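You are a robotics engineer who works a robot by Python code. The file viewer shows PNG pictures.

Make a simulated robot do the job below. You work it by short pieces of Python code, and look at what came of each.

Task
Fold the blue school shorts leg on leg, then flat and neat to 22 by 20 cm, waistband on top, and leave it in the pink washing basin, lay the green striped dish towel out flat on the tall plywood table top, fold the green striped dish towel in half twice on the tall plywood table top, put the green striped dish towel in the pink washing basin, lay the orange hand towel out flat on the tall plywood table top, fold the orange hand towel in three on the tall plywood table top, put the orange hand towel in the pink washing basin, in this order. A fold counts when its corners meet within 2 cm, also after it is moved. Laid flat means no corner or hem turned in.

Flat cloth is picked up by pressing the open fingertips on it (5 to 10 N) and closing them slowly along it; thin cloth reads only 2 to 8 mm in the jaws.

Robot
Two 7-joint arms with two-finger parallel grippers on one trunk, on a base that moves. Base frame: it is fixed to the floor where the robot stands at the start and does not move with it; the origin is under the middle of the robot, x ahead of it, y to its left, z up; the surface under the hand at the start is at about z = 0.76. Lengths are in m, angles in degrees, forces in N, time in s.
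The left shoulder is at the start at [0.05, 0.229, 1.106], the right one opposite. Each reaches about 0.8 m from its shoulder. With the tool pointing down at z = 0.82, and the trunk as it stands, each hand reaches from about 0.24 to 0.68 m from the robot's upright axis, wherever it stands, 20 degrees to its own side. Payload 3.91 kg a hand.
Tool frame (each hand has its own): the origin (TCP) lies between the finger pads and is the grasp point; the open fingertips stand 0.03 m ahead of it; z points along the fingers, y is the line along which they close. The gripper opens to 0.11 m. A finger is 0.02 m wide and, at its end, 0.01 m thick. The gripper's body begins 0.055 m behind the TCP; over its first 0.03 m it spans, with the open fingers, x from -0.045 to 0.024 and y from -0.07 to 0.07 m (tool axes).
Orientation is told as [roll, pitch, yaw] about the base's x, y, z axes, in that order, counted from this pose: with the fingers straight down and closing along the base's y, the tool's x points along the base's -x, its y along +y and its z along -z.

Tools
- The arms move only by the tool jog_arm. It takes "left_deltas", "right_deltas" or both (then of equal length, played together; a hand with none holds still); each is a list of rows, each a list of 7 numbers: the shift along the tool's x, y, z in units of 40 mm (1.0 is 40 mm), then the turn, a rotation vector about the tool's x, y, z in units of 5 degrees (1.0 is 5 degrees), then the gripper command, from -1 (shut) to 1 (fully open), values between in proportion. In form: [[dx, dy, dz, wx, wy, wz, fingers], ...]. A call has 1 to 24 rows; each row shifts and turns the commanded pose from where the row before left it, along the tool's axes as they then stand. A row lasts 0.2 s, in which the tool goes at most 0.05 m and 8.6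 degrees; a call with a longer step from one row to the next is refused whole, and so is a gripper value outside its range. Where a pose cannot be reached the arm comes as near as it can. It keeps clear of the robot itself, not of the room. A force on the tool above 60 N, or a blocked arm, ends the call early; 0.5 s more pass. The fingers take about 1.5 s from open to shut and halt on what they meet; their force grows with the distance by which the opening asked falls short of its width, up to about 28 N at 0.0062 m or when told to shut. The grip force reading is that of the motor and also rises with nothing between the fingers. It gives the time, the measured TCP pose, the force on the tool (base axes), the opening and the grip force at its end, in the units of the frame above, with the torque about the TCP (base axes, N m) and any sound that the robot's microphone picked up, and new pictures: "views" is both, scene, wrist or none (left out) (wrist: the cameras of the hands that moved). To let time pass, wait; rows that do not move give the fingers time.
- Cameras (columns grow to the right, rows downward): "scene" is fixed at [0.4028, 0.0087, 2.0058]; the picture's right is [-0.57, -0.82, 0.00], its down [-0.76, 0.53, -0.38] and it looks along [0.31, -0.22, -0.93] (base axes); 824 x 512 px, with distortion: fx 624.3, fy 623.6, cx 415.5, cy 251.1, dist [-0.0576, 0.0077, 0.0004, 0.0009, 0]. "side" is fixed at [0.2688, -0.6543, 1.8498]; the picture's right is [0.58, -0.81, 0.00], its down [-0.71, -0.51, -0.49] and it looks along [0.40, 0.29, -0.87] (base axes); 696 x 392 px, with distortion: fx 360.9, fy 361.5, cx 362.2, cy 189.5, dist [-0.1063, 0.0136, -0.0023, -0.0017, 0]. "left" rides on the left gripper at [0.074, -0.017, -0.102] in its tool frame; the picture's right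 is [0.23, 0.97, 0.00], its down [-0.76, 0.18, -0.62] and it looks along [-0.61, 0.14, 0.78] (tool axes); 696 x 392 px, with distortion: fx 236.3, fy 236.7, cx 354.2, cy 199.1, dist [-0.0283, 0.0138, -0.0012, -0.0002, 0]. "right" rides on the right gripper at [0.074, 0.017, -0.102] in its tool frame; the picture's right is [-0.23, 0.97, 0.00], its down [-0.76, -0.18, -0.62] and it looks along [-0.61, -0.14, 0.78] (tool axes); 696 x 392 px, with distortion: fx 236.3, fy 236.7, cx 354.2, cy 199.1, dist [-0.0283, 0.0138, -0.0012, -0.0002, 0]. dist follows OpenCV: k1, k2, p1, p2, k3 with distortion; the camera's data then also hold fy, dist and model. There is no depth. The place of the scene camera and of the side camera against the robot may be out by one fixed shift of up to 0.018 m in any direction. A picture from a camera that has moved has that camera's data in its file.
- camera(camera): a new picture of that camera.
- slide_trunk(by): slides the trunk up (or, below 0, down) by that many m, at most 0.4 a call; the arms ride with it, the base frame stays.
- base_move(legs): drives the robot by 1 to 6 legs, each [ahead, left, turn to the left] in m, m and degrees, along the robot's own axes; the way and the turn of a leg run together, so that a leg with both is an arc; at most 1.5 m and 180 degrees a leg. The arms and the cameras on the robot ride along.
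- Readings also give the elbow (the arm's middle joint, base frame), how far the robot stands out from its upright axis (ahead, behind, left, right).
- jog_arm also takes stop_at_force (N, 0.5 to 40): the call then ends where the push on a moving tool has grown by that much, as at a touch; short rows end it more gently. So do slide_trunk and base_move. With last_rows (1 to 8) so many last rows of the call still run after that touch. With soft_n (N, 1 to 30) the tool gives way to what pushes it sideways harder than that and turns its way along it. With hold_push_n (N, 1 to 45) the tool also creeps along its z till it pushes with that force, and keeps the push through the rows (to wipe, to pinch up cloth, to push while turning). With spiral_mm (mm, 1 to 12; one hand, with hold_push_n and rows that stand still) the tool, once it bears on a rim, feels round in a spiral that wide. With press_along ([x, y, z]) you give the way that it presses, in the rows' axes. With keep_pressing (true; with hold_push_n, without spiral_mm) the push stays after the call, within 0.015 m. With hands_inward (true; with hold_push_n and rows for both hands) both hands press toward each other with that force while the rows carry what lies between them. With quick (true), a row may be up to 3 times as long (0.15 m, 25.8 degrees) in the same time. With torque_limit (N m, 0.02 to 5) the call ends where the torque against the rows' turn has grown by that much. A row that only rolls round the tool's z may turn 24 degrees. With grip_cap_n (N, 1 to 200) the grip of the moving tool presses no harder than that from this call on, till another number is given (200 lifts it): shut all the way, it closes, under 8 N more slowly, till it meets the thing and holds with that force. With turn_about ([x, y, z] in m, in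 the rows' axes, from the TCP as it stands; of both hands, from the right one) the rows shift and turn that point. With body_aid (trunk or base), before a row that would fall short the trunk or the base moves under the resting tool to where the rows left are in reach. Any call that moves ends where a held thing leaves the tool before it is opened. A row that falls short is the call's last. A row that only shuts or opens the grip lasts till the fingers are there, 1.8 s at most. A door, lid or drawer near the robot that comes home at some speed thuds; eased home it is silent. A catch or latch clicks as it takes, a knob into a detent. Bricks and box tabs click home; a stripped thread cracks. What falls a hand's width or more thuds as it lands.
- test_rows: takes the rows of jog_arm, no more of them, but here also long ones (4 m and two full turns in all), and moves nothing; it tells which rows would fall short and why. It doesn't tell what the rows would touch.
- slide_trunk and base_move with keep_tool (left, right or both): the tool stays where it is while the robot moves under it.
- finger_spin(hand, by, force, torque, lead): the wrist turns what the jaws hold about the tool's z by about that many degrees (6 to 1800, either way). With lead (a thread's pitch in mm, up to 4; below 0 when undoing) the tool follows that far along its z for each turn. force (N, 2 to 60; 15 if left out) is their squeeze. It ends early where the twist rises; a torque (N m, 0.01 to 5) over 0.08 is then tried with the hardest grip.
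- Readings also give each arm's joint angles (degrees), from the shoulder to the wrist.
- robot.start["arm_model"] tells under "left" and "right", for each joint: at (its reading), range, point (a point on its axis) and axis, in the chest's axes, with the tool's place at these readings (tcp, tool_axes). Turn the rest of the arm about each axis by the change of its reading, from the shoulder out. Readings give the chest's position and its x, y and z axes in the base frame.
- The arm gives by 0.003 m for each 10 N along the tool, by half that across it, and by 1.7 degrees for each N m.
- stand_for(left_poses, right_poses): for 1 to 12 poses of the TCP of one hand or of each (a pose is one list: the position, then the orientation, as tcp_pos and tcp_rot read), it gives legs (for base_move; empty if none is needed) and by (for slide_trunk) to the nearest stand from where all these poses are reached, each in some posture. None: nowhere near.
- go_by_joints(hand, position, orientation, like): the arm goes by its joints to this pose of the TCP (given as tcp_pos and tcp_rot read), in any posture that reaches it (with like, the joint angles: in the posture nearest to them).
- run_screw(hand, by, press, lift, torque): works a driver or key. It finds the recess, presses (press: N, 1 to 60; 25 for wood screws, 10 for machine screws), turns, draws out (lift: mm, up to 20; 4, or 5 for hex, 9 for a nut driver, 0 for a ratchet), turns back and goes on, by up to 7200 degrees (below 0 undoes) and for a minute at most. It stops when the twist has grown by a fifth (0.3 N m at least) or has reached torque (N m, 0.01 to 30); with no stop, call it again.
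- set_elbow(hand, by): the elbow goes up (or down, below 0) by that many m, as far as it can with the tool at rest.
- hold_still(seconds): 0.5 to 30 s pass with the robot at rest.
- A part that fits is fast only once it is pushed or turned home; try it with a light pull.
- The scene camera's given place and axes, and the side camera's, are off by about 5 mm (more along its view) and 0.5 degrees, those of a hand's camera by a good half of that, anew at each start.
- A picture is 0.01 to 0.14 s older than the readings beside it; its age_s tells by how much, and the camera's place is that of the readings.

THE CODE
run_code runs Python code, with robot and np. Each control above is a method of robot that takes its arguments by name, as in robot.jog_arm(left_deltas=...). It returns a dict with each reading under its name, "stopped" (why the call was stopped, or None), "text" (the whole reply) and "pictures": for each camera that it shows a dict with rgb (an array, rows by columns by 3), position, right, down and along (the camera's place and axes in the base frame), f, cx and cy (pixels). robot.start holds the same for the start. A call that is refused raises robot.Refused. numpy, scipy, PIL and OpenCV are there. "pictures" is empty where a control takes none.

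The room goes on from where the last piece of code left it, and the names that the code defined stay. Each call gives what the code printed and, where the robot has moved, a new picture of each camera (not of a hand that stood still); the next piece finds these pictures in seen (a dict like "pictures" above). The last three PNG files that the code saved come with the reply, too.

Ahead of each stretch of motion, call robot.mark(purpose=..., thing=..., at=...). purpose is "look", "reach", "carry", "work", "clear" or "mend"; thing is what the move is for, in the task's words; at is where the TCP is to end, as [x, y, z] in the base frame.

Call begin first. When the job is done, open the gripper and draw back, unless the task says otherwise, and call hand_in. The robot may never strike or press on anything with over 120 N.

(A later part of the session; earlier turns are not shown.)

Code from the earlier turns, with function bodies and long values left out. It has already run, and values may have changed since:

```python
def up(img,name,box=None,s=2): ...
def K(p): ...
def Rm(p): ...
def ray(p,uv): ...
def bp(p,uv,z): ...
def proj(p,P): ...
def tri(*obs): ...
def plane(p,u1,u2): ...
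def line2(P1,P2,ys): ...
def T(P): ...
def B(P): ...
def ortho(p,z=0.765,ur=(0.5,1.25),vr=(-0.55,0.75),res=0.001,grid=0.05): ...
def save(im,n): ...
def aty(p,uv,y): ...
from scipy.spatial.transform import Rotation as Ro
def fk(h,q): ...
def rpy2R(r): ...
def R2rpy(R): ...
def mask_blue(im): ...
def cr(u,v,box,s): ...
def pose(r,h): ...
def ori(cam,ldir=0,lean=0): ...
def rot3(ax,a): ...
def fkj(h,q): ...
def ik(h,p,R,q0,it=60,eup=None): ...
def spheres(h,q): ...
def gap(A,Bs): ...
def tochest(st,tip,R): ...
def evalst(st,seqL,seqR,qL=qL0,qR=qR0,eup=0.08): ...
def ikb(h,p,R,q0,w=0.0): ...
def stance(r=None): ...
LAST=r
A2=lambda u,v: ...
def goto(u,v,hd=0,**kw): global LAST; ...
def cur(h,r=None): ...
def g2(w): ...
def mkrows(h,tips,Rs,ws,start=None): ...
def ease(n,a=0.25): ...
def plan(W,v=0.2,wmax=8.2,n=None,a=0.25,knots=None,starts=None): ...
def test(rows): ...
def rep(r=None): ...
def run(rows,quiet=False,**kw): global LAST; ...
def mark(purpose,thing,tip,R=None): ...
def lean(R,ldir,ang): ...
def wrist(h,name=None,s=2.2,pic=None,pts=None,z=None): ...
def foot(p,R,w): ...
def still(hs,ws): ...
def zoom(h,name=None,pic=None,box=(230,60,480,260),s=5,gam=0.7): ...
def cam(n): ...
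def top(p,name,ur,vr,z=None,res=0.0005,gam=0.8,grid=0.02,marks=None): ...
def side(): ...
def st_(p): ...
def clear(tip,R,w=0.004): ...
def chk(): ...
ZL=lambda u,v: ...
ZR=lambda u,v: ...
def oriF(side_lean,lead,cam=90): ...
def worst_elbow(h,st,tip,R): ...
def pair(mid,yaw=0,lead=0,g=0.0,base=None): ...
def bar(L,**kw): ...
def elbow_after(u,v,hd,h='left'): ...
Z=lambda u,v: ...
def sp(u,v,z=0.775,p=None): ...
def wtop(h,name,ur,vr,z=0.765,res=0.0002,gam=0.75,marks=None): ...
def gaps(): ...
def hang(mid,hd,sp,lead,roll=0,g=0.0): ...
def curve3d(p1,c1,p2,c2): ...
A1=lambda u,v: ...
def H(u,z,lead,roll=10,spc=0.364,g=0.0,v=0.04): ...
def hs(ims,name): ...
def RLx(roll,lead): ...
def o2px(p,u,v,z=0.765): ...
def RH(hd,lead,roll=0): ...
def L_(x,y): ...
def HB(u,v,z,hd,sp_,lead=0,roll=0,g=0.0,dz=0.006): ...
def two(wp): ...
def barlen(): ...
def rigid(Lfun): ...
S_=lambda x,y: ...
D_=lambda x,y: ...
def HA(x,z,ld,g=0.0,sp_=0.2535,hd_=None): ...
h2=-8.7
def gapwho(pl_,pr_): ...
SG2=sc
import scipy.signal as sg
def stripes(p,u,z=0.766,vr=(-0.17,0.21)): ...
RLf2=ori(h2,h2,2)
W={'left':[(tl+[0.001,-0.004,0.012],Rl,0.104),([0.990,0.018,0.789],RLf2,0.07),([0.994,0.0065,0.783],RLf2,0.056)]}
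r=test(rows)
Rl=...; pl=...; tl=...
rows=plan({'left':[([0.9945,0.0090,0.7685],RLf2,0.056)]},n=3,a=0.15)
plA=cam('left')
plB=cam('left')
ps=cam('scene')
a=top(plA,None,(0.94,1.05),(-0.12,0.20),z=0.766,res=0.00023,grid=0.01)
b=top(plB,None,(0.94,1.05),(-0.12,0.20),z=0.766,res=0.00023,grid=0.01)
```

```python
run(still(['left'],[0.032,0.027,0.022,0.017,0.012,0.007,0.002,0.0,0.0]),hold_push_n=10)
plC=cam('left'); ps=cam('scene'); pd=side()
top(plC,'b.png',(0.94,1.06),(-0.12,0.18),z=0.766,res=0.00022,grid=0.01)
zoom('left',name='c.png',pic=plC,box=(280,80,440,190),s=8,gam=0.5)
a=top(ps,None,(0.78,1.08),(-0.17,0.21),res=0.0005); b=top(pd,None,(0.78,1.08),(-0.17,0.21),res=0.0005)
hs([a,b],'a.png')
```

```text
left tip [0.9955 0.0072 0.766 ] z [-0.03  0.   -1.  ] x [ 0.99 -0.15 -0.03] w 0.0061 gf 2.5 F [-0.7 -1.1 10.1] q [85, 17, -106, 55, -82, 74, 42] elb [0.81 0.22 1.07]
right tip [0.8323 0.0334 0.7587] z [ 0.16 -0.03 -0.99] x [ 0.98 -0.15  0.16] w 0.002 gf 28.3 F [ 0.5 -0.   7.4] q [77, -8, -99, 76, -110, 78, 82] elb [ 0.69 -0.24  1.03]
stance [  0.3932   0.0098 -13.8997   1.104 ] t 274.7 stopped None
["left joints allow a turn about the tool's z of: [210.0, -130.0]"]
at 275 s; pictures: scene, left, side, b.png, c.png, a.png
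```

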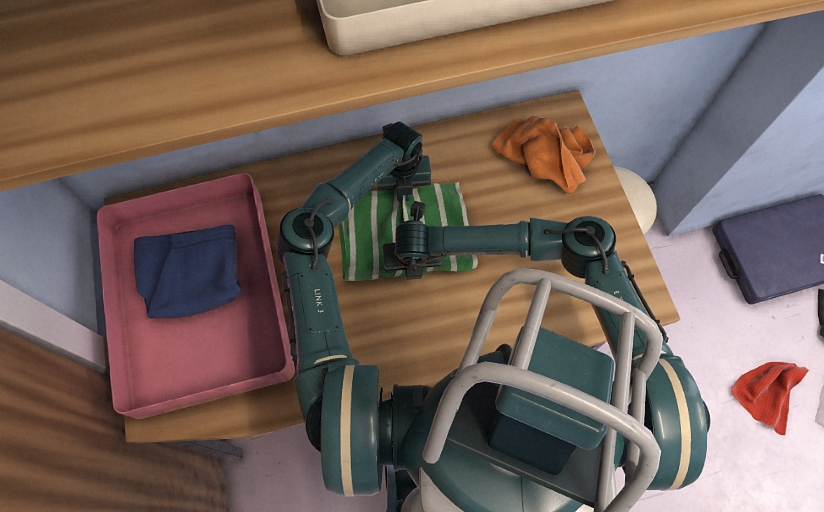

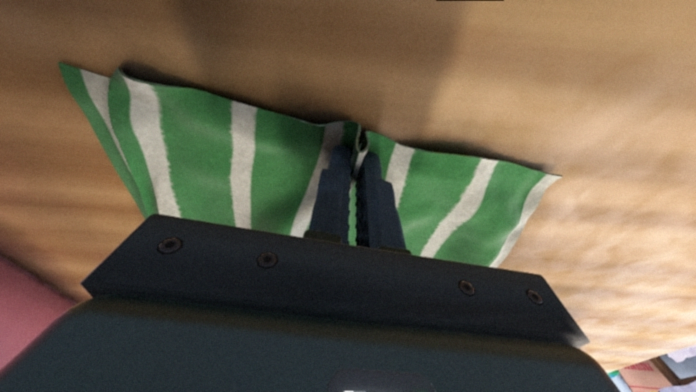

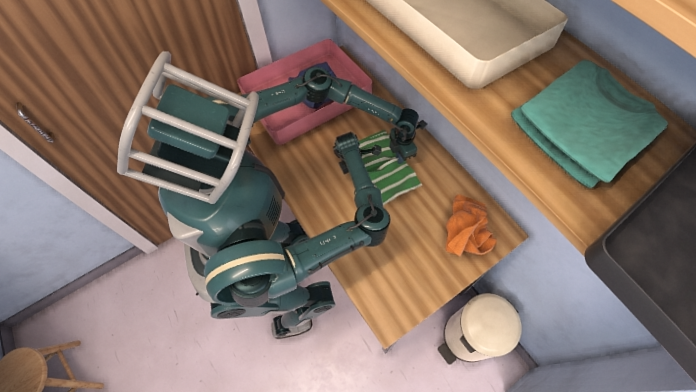

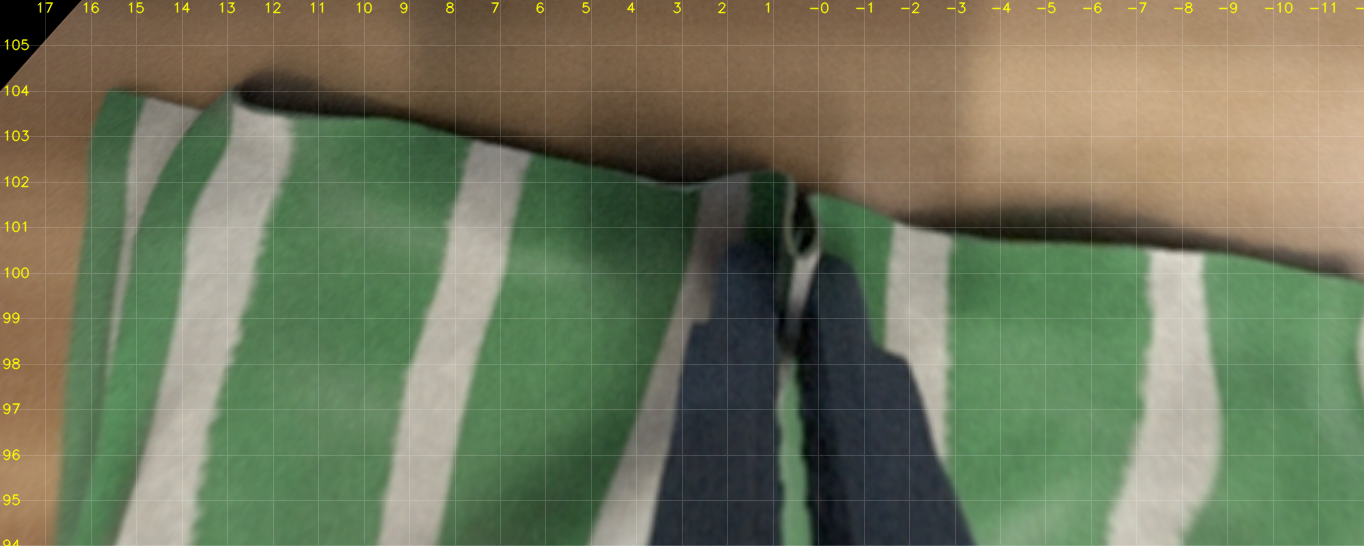

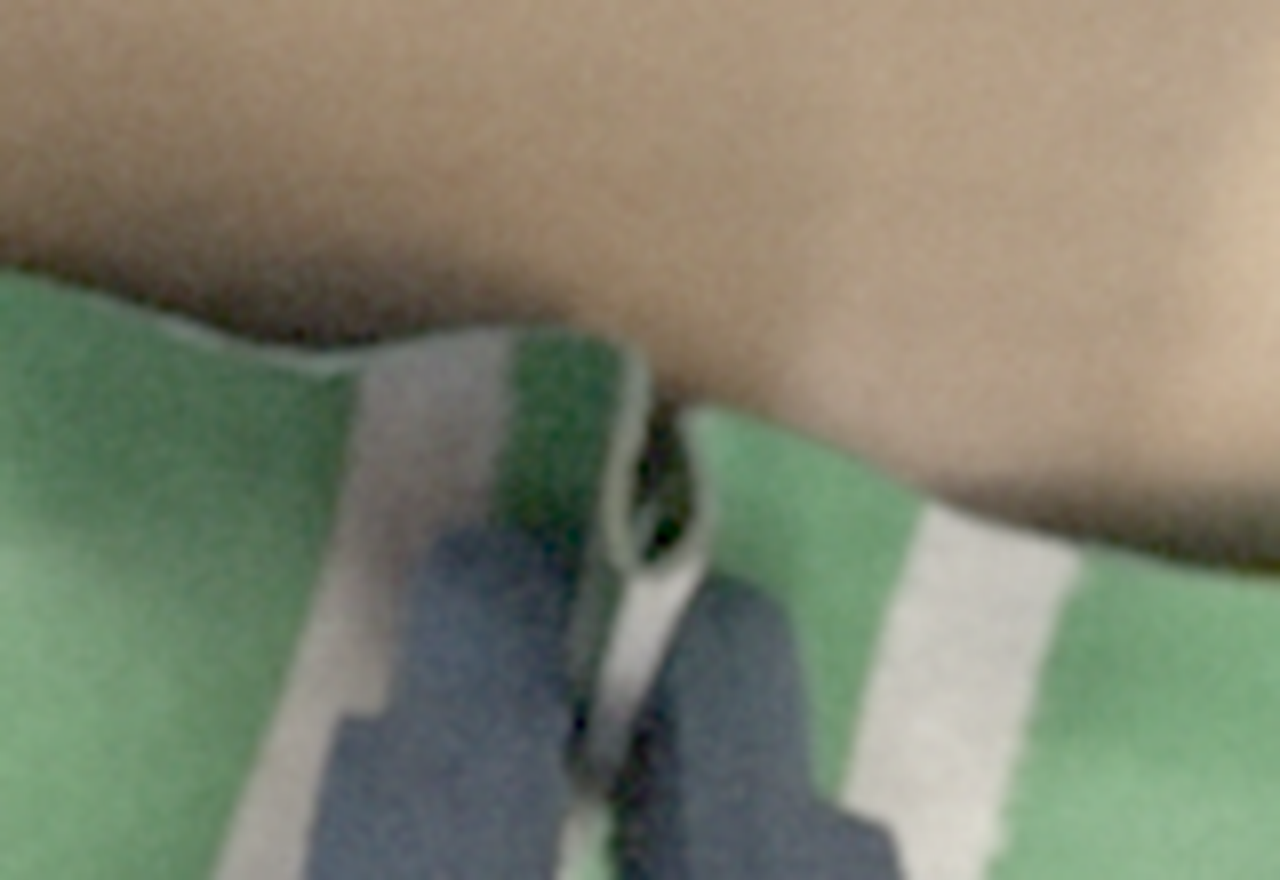

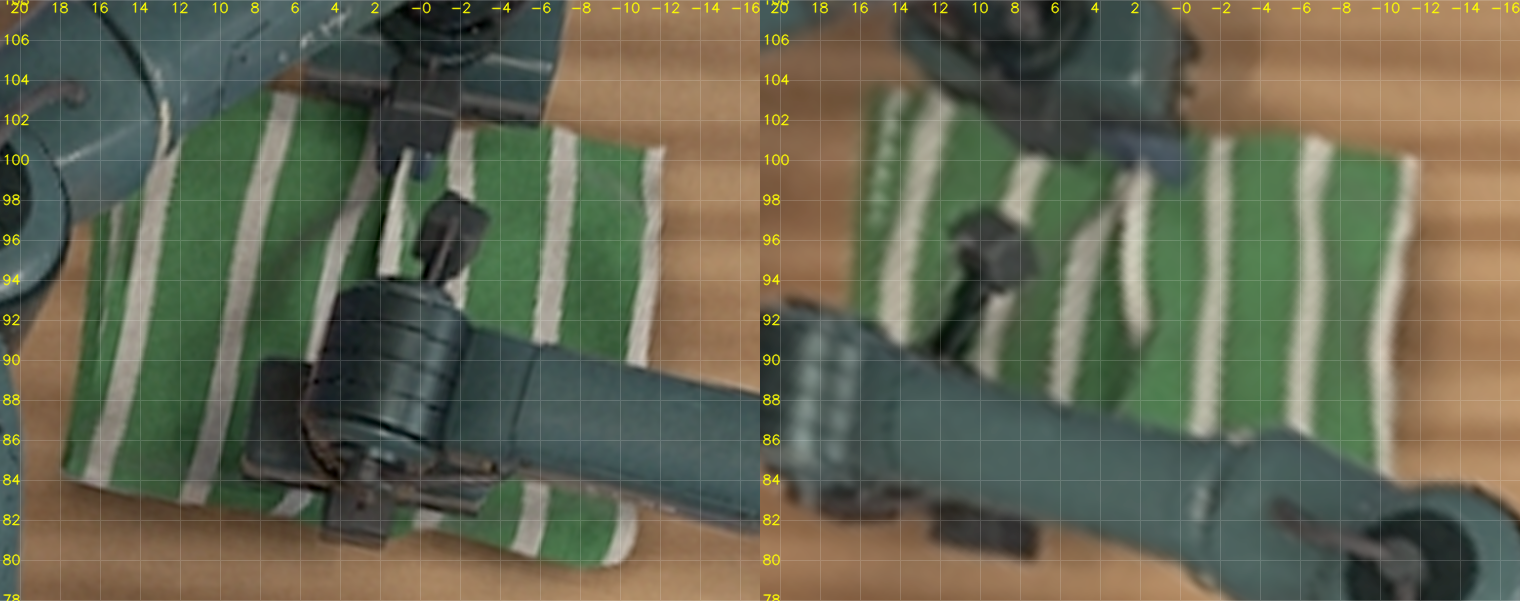

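```python
print(LAST['text'])
r=robot.camera(camera='left'); print({k:v for k,v in r.items() if k not in('pictures','text')}); print(r['text'][:600])
```

```text
time_s: 274.7
left_tcp_pos: [0.9392, -0.3324, 0.796]
left_tcp_rot: [0.1, -1.5, 151.3]
left_force: [-1.0, -0.8, 10.1]
left_mean force: [-0.78, -0.83, 10.02]
left_moment: [-0.15, -0.02, -0.02]
left_width: 0.0061
left_finger_force: 2.5
left_joint angles: [84.9, 17.0, -106.2, 54.6, -82.4, 73.9, 42.0]
left_elbow: [0.8329, -0.0691, 1.0721]
right_tcp_pos: [0.7899, -0.2495, 0.7883]
right_tcp_rot: [0.2, 9.1, 151.4]
right_force: [0.5, -0.2, 7.4]
right_mean force: [0.6, -0.15, 7.61]
right_moment: [0.05, -0.06, 0.0]
right_width: 0.002
right_finger_force: 28.3
right_joint angles: [77.1, -8.0, -99.4, 76.0, -109.9, 78.5, 82.5]
right_elbow: [0.5689, -0.456, 1.0332]
left joints allow a turn about the tool's z of: [210.0, -130.0]
trunk travel left (down, up): [-0.325, 0.178]
robot x, y, heading: [0.3695, -0.1292, -33.7]
stands out: [0.69, 0.3, 0.37, 0.3]
chest position: [0.3731, -0.1246, 1.104]
chest axes: [[0.831, -0.5563, 0.0014], [0.5563, 0.831, 0.0005], [-0.0014, 0.0004, 1.0]]
{'stopped': None, 'taken': ''}
taken
at 275 s; pictures: none, as the robot has not moved
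```

```python
run(still(['left'],[0.0,0.0]))
plC=cam('left')
top(plC,'b.png',(0.94,1.06),(-0.12,0.18),z=0.766,res=0.00022,grid=0.01)
zoom('left',name='c.png',pic=plC,box=(280,80,440,190),s=8,gam=0.5)
```

```text
left tip [0.9955 0.0072 0.766 ] z [-0.03  0.   -1.  ] x [ 0.99 -0.15 -0.03] w 0.0061 gf 3.3 F [-0.5 -1.   9.9] q [85, 17, -106, 55, -82, 74, 42] elb [0.81 0.22 1.07]
right tip [0.8323 0.0335 0.7587] z [ 0.16 -0.03 -0.99] x [ 0.98 -0.15  0.16] w 0.002 gf 28.4 F [0.5 0.2 7.7] q [77, -8, -99, 76, -110, 78, 82] elb [ 0.69 -0.24  1.03]
stance [  0.3932   0.0098 -13.8997   1.104 ] t 275.2 stopped None
["left joints allow a turn about the tool's z of: [210.0, -130.0]"]
at 275 s; pictures: scene, side, b.png, c.png
```

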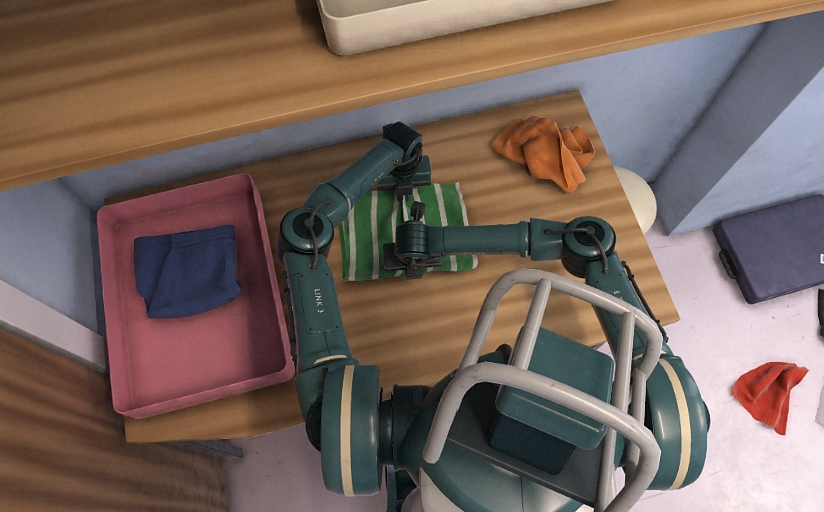

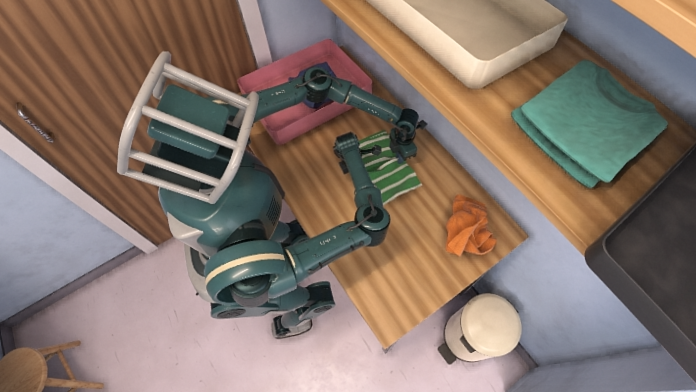

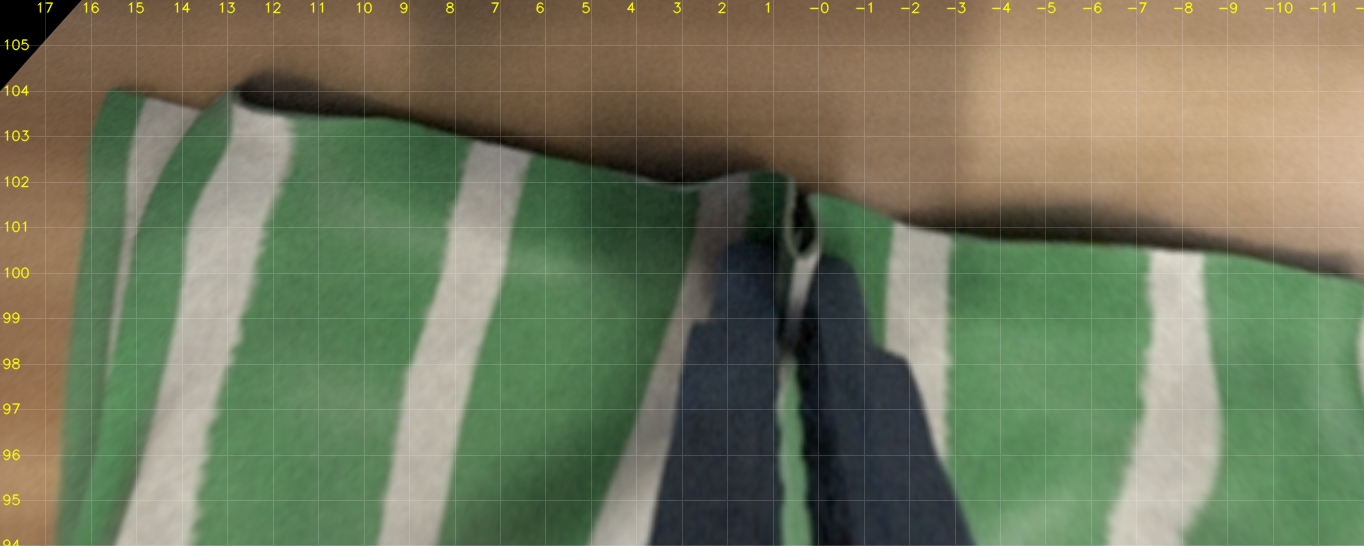

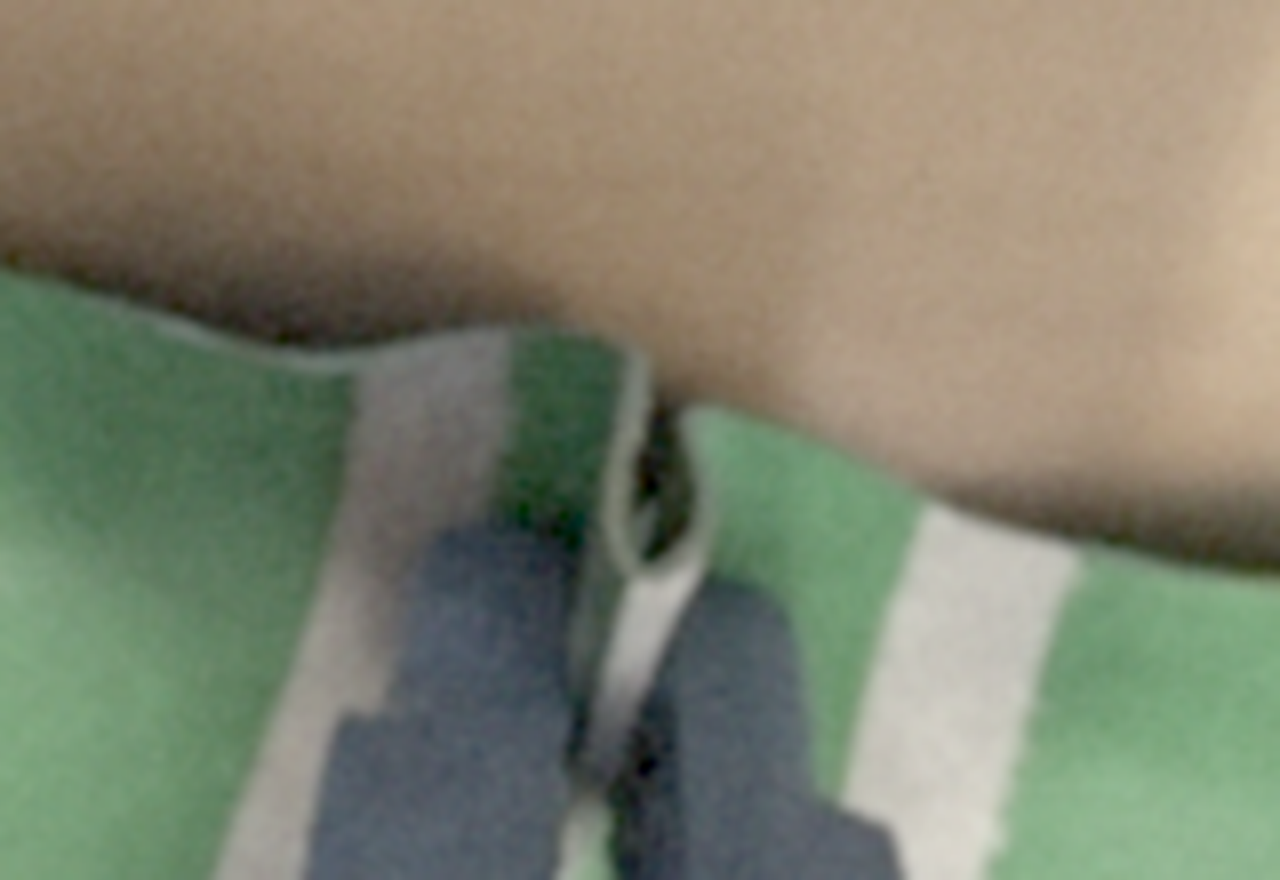

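```python
ws=[0.010,0.015,0.020,0.025,0.030,0.034,0.038,0.043,0.048,0.053,0.058,0.062,0.062]
dw=np.diff([0.006]+ws); sh=np.array([0.31*d if w<=0.038 else -0.46*d for d,w in zip(dw,ws)]); print(sh.sum())
tl,Rl=cur('left')
mark('mend','green striped dish towel',tl+Rl[:,1]*sh.sum(),Rl)
run({'left':[[0,s/0.04,0,0,0,0,g2(w)] for s,w in zip(sh,ws)]},hold_push_n=6)
plD=cam('left'); ps=cam('scene'); pd=side()
for u in (1.0,0.985,0.96): print(u,stripes(ps,u))
a=top(plA,None,(0.94,1.05),(-0.12,0.20),z=0.766,res=0.00023,grid=0.01); b=top(plD,None,(0.94,1.05),(-0.12,0.20),z=0.766,res=0.00023,grid=0.01)
save(np.vstack([a,b]),'b.png')
a=top(ps,None,(0.78,1.08),(-0.17,0.21),res=0.0005); b=top(pd,None,(0.78,1.08),(-0.17,0.21),res=0.0005)
hs([a,b],'a.png')
```

```text
-0.0011199999999999997
left tip [0.9957 0.0098 0.7663] z [-0.03  0.   -1.  ] x [ 0.99 -0.15 -0.03] w 0.0615 gf 0.1 F [-1.2  1.   5.2] q [85, 17, -106, 55, -82, 74, 42] elb [0.81 0.22 1.07]
right tip [0.8324 0.0335 0.7587] z [ 0.16 -0.03 -0.99] x [ 0.98 -0.15  0.16] w 0.002 gf 28.0 F [0.1 0.1 8.1] q [77, -8, -99, 76, -110, 79, 82] elb [ 0.69 -0.24  1.03]
stance [  0.3935   0.0099 -13.895    1.104 ] t 278.5 stopped None
["left joints allow a turn about the tool's z of: [210.0, -130.0]"]
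1.0 (210, [174, 134, 94, 75, 55, 1, -44, -95])
0.985 (210, [190, 140, 97, 53, 4, -43, -92, -139])
0.96 (210, [195, 174, 144, 97, 55, 9, -15, -37, -86, -134])
at 279 s; pictures: scene, left, side, b.png, a.png
```

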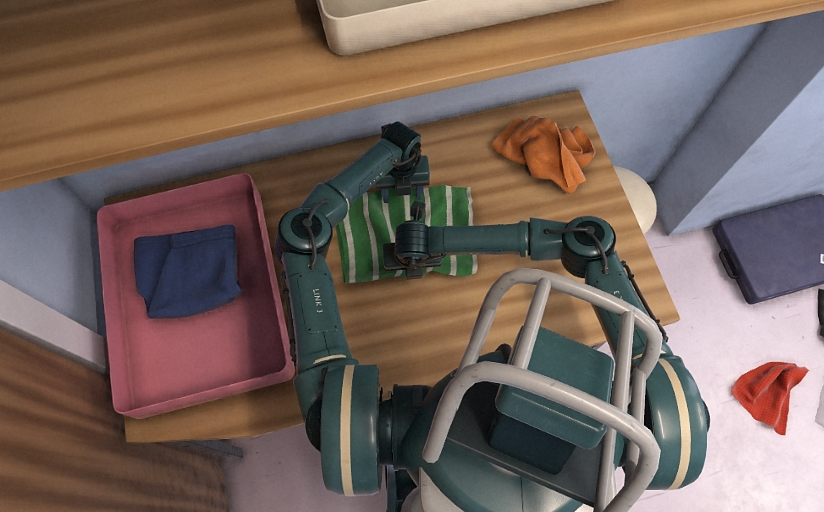

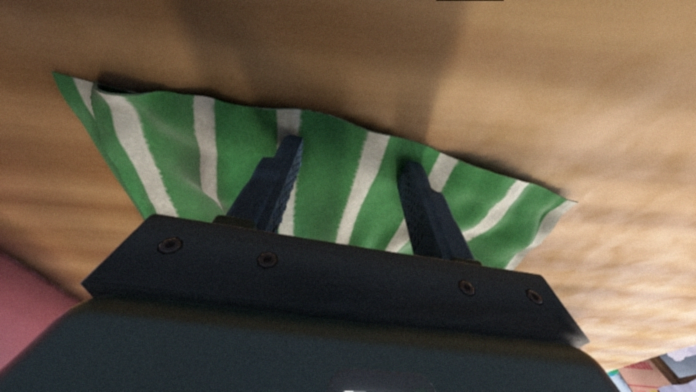

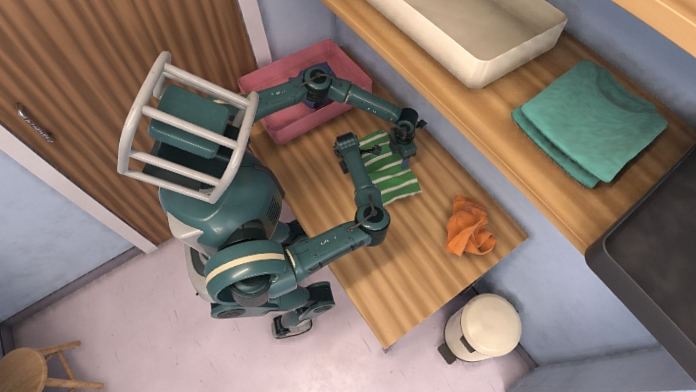

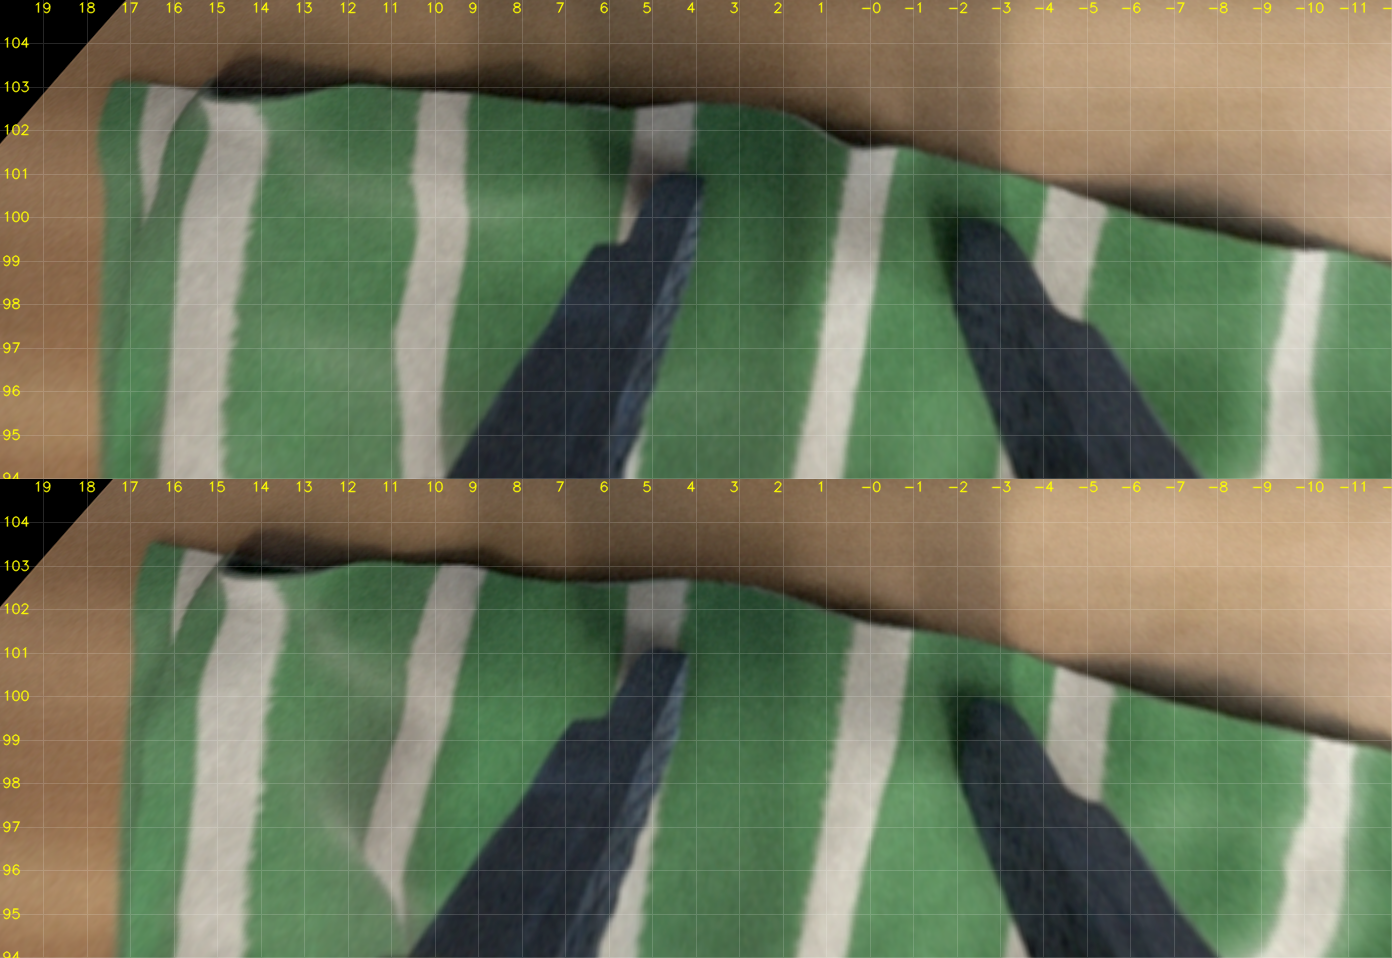

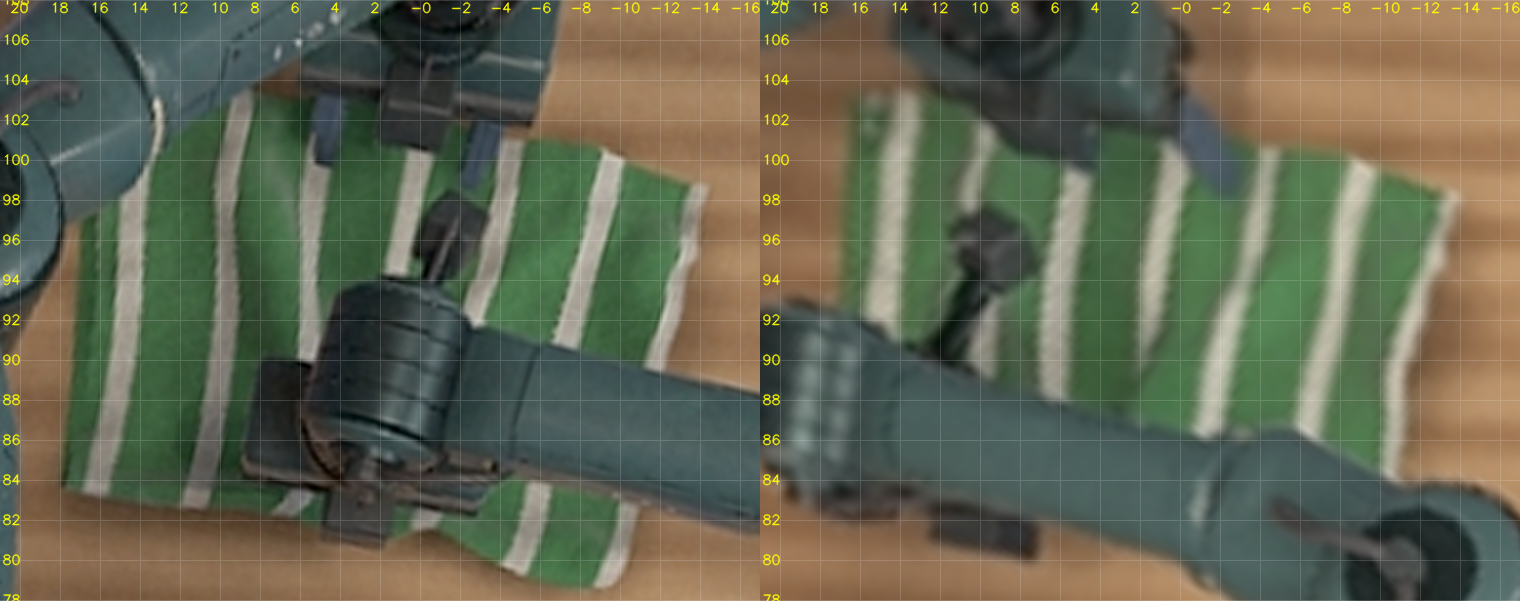

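```python
tl,Rl=cur('left'); mark('work','green striped dish towel',tl,Rl)
ws=[0.062,0.062,0.057,0.052,0.047,0.042,0.037,0.032]
run({'left':[[0,0.0 if i<2 else 0.006,0,0,0,0,g2(w)] for i,w in enumerate(ws)]},hold_push_n=14)
plE=cam('left'); ps=cam('scene')
for u in (1.0,0.985,0.96): print(u,stripes(ps,u))
top(plE,'b.png',(0.94,1.06),(-0.12,0.18),z=0.766,res=0.00022,grid=0.01)
zoom('left',name='c.png',pic=plE,box=(280,80,440,190),s=8,gam=0.45)
```

```text
left tip [0.9957 0.0074 0.7658] z [-0.02 -0.01 -1.  ] x [ 0.99 -0.16 -0.02] w 0.0309 gf 1.4 F [-1.  -0.4 13.9] q [85, 17, -106, 55, -83, 74, 42] elb [0.81 0.22 1.07]
right tip [0.8323 0.0335 0.7587] z [ 0.16 -0.03 -0.99] x [ 0.98 -0.15  0.16] w 0.002 gf 27.5 F [1.1 0.2 7.5] q [77, -8, -100, 76, -110, 78, 82] elb [ 0.69 -0.24  1.03]
stance [  0.3929   0.0099 -13.8997   1.1041] t 281.5 stopped None
["left joints allow a turn about the tool's z of: [210.0, -130.0]"]
1.0 (210, [173, 129, 126, 79, 37, 27, 1, -32, -83])
0.985 (210, [190, 162, 133, 84, 35, 5, -31, -81, -127])
0.96 (210, [193, 168, 136, 87, 44, 10, -32, -77, -126])
at 282 s; pictures: scene, left, side, b.png, c.png
```

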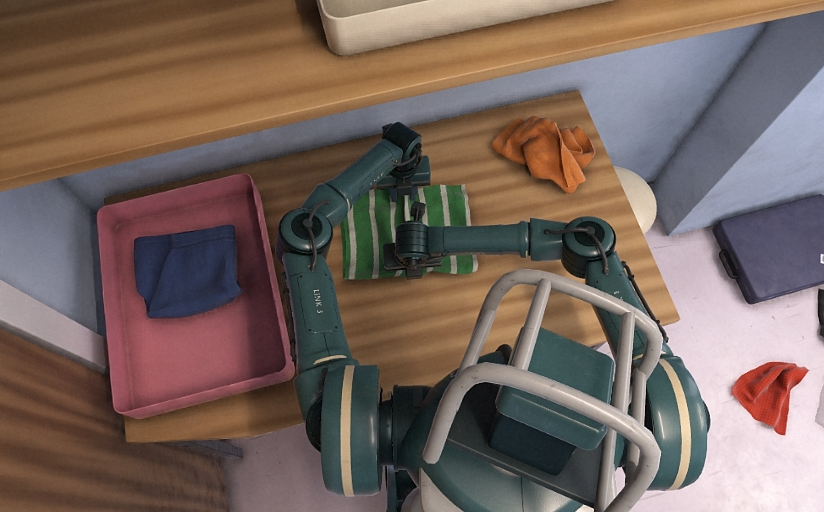

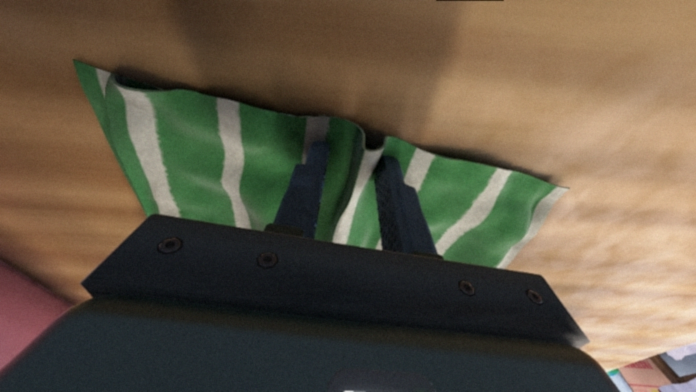

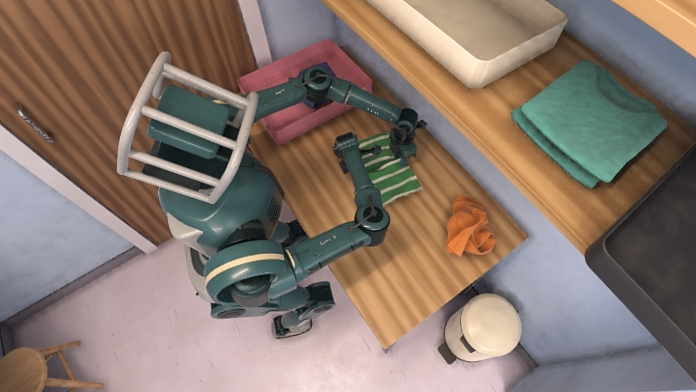

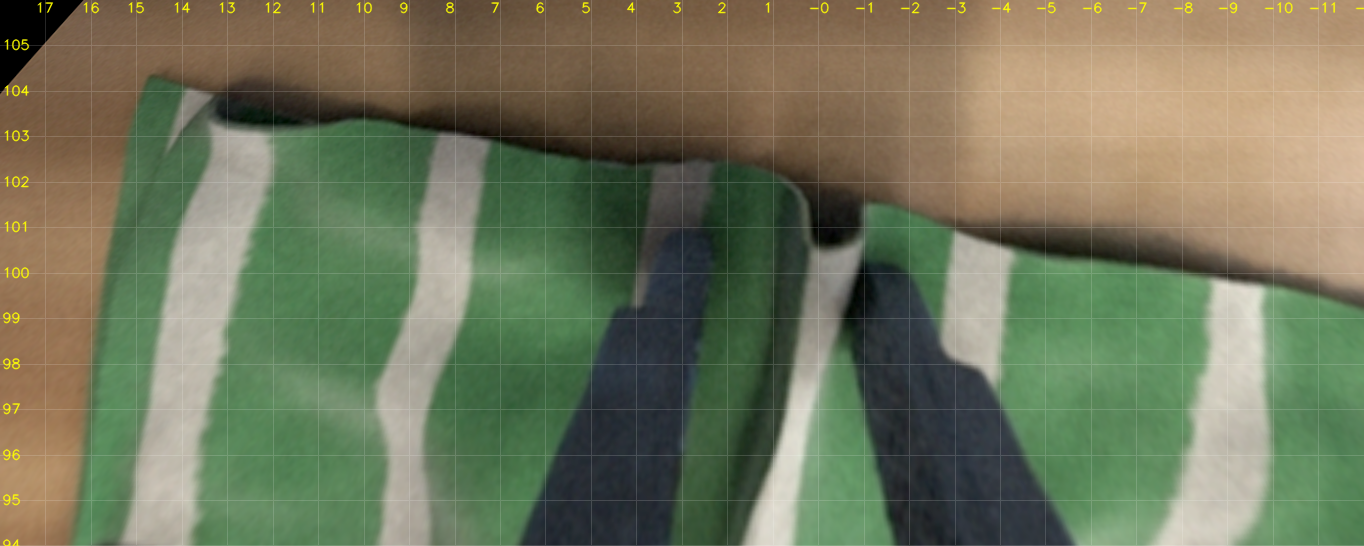

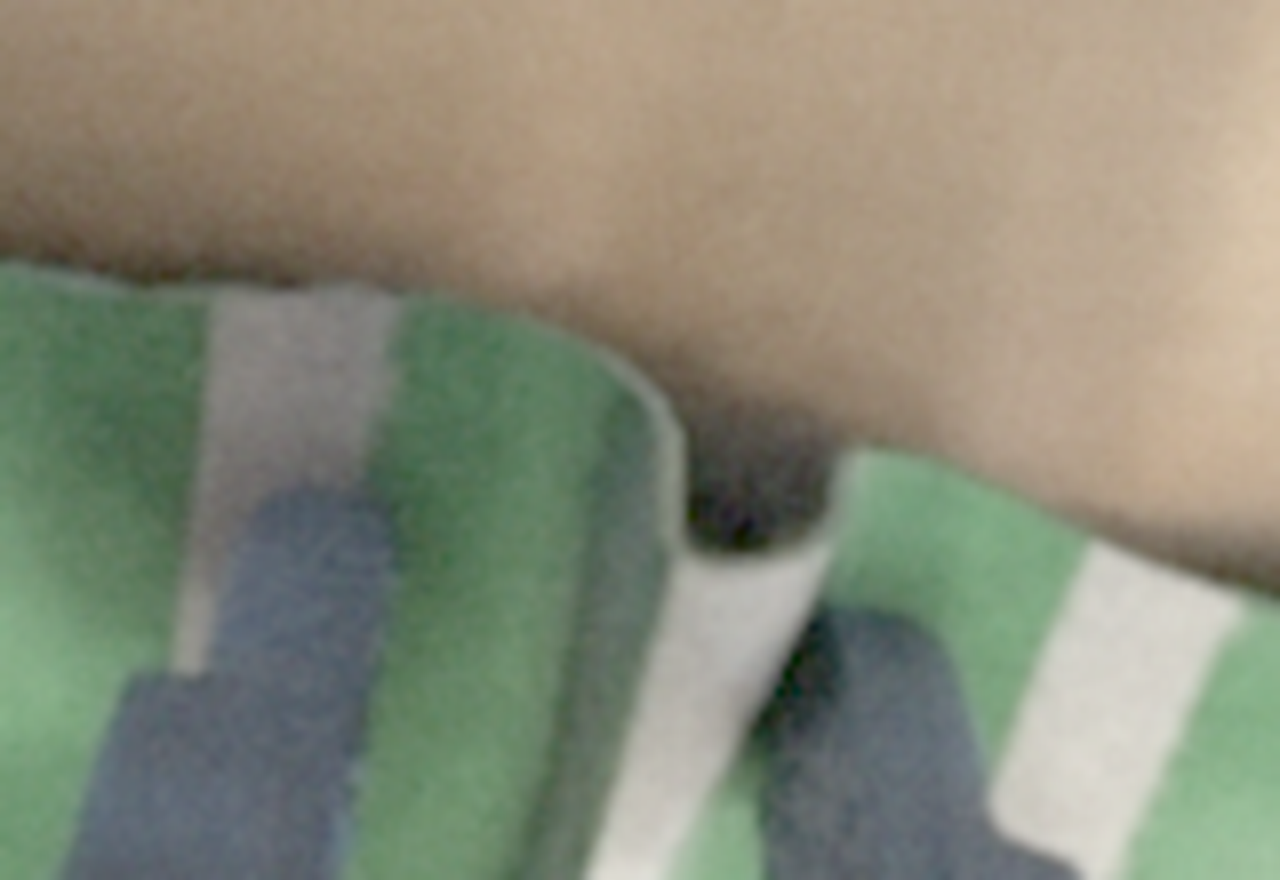

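```python
ws=[0.026,0.020,0.014,0.007,0.0,0.0,0.0]
run({'left':[[0,0.006 if i<5 else 0,0,0,0,0,g2(w)] for i,w in enumerate(ws)]},hold_push_n=14)
plF=cam('left'); ps=cam('scene')
for u in (1.0,0.985,0.96): print(u,stripes(ps,u))
top(plF,'b.png',(0.94,1.06),(-0.12,0.18),z=0.766,res=0.00022,grid=0.01)
zoom('left',name='c.png',pic=plF,box=(280,80,440,190),s=8,gam=0.45)
```

```text
left tip [0.9951 0.0054 0.7659] z [-0.03 -0.   -1.  ] x [ 0.99 -0.15 -0.03] w 0.0061 gf 5.0 F [-1.7 -1.5 13.9] q [85, 17, -106, 54, -82, 74, 42] elb [0.81 0.22 1.07]
right tip [0.8322 0.0335 0.7587] z [ 0.16 -0.03 -0.99] x [ 0.98 -0.15  0.16] w 0.002 gf 28.0 F [1.  0.1 7.2] q [77, -8, -100, 76, -110, 78, 82] elb [ 0.69 -0.24  1.03]
stance [  0.3928   0.0098 -13.8997   1.1041] t 288.7 stopped None
["left joints allow a turn about the tool's z of: [210.0, -130.0]"]
1.0 (207, [161, 129, 122, 72, 24, 5, -6, -22, -73, -119])
0.985 (210, [185, 157, 128, 77, 27, 8, -22, -72, -118])
0.96 (210, [189, 164, 146, 131, 82, 38, 11, -15, -69, -117])
at 289 s; pictures: scene, left, side, b.png, c.png
```

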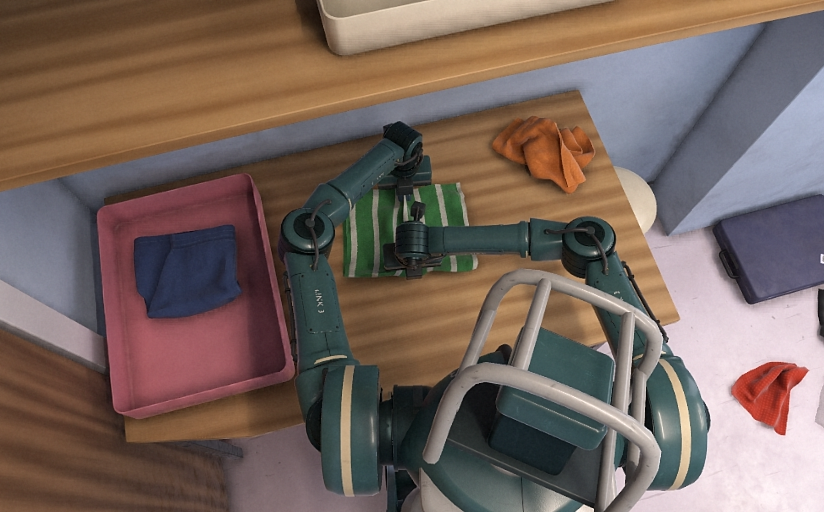

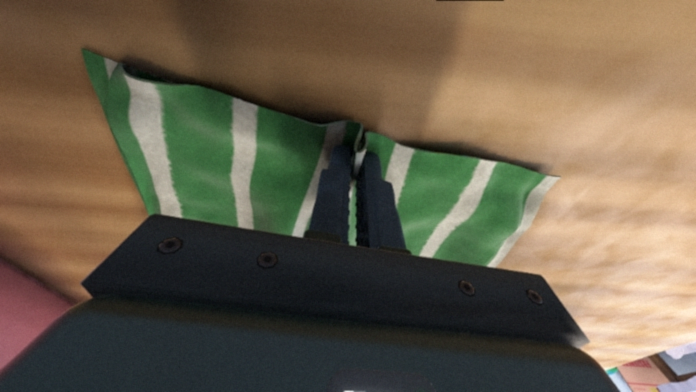

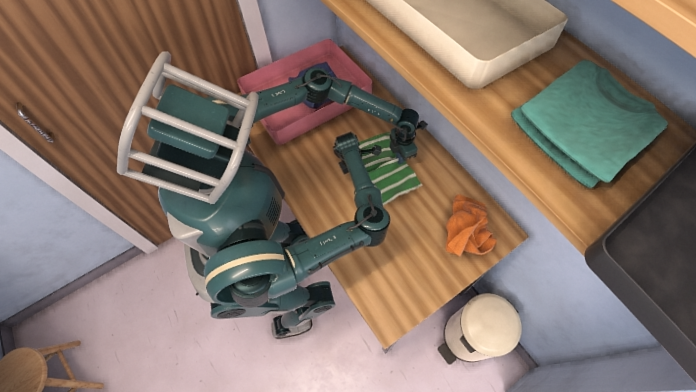

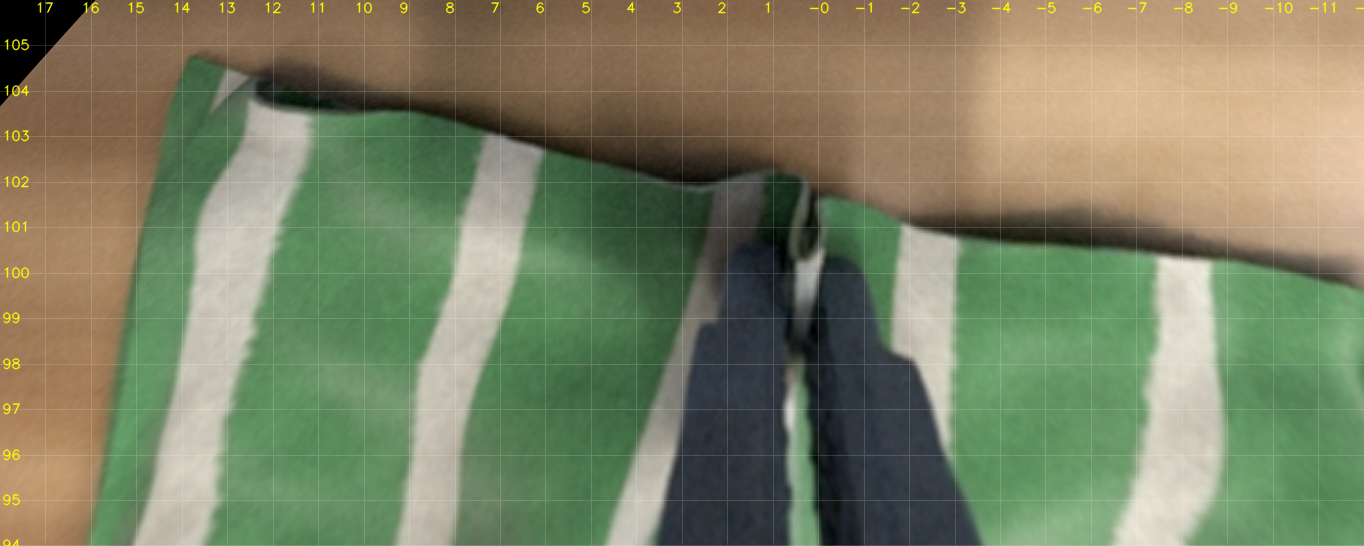

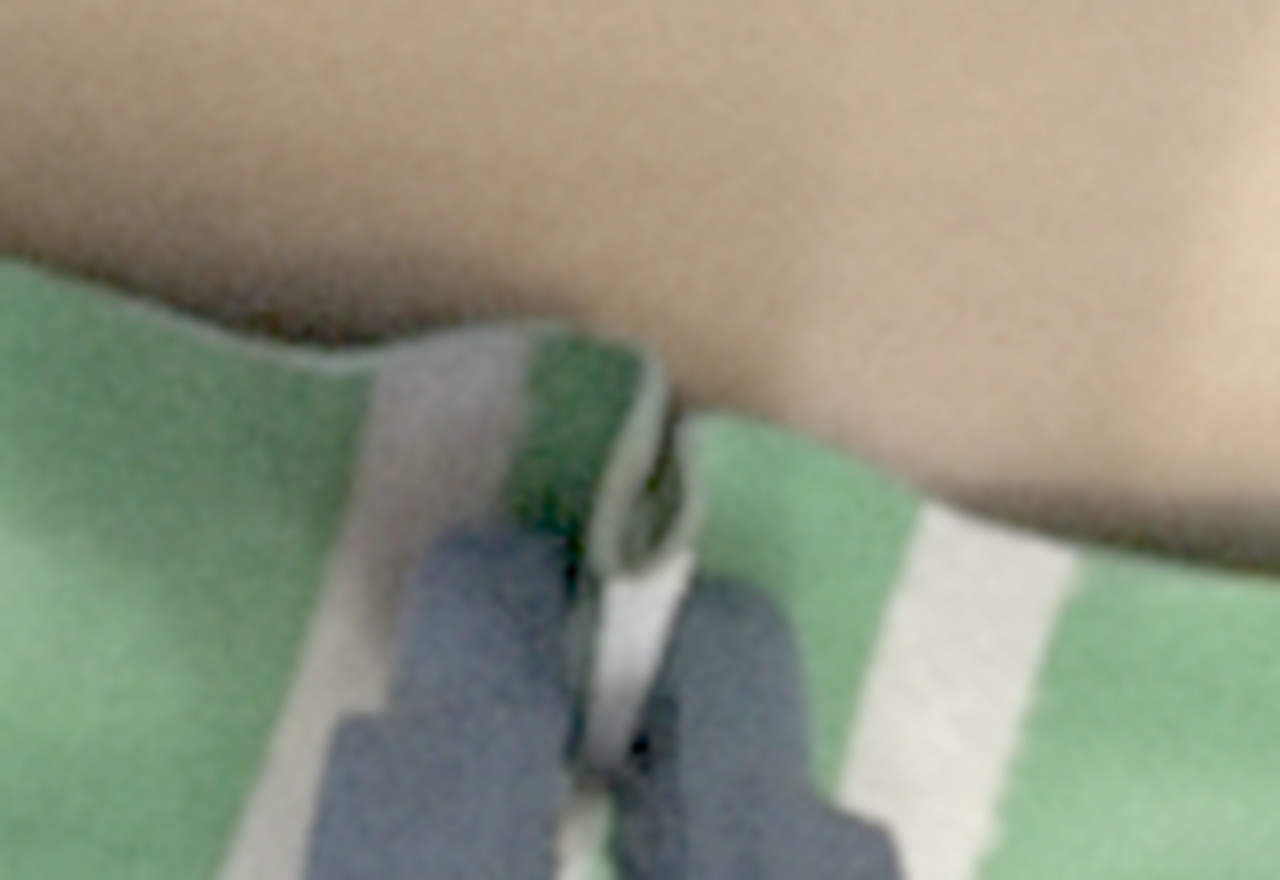

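```python
TL0,RL0_=cur('left'); TR0,RR0_=cur('right')
TL0=TL0-[0,0,0.007]; M0=(TL0+TR0)/2; a0=TL0-TR0; HD0=np.degrees(np.arctan2(a0[1],a0[0])); print(a0,HD0)
def RB(mid,bh,lead=0,tilt=4.0,g=0.0,dl=0.0,gr=None):
    """rigid bar; bh: heading from right tip to left tip; lead>0: wrists lean to heading bh+90; tilt: left end down"""
    Q=Ro.from_euler('z',bh,degrees=True)*Ro.from_euler('x',-lead,degrees=True)*Ro.from_euler('y',tilt,degrees=True)*Ro.from_euler('z',-HD0,degrees=True); Q=Q.as_matrix()
    d=Q@(TL0-M0); d=d*(1+dl/2/np.linalg.norm(d)); mid=np.array(mid,float)
    return (mid+d+[0,0,0.007],Q@RL0_,g),(mid-d,Q@RR0_,g if gr is None else gr)
wp=[RB(M0+[0,0,0.04],HD0,0,2,dl=-0.001),RB(M0+[0,0.004,0.11],HD0,0,4,dl=-0.001),RB(M0+[0.0,0.01,0.175],HD0+4,0,4,dl=-0.001)]
rows=plan(two(wp),v=0.09); r=test(rows); gaps(); barlen()
if 'every row' in r['text']:
    mark('work','green striped dish towel',wp[-1][0][0],wp[-1][0][1]); run(rows)
    ps=cam('scene'); pd=side(); up(ps['rgb'],'a.png',(330,130,490,290),5.5); up(pd['rgb'],'b.png',(330,100,440,210),8)
```

```text
[ 0.1629 -0.0281  0.0002] -9.78248134752994
11 rows: every row is in reach
gap min 0.012 ik err 0.0 end q [ 100.   19. -101.   55.  -74.   93.   44.] [ 93.  -8. -83.  76. -93.  95.  75.]
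bar 0.1637 0.1652
left tip [0.9952 0.0223 0.9275] z [-0.1   0.01 -0.99] x [ 0.99 -0.08 -0.1 ] w 0.0037 gf 27.6 F [-0.5  0.3  0. ] q [99, 20, -100, 56, -75, 93, 44] elb [0.8  0.23 1.15]
right tip [0.8333 0.0378 0.9364] z [ 0.09 -0.01 -1.  ] x [ 0.99 -0.08  0.09] w 0.002 gf 28.3 F [ 0.4 -0.1 -0.1] q [93, -8, -84, 76, -93, 95, 75] elb [ 0.7  -0.24  1.12]
stance [  0.3943   0.01   -13.8997   1.1041] t 291.5 stopped None
["left joints allow a turn about the tool's z of: [210.0, -130.0]", "right joints allow a turn about the tool's z of: [100.0, -240.0]"]
at 293 s; pictures: scene, right, left, side, a.png, b.png
```

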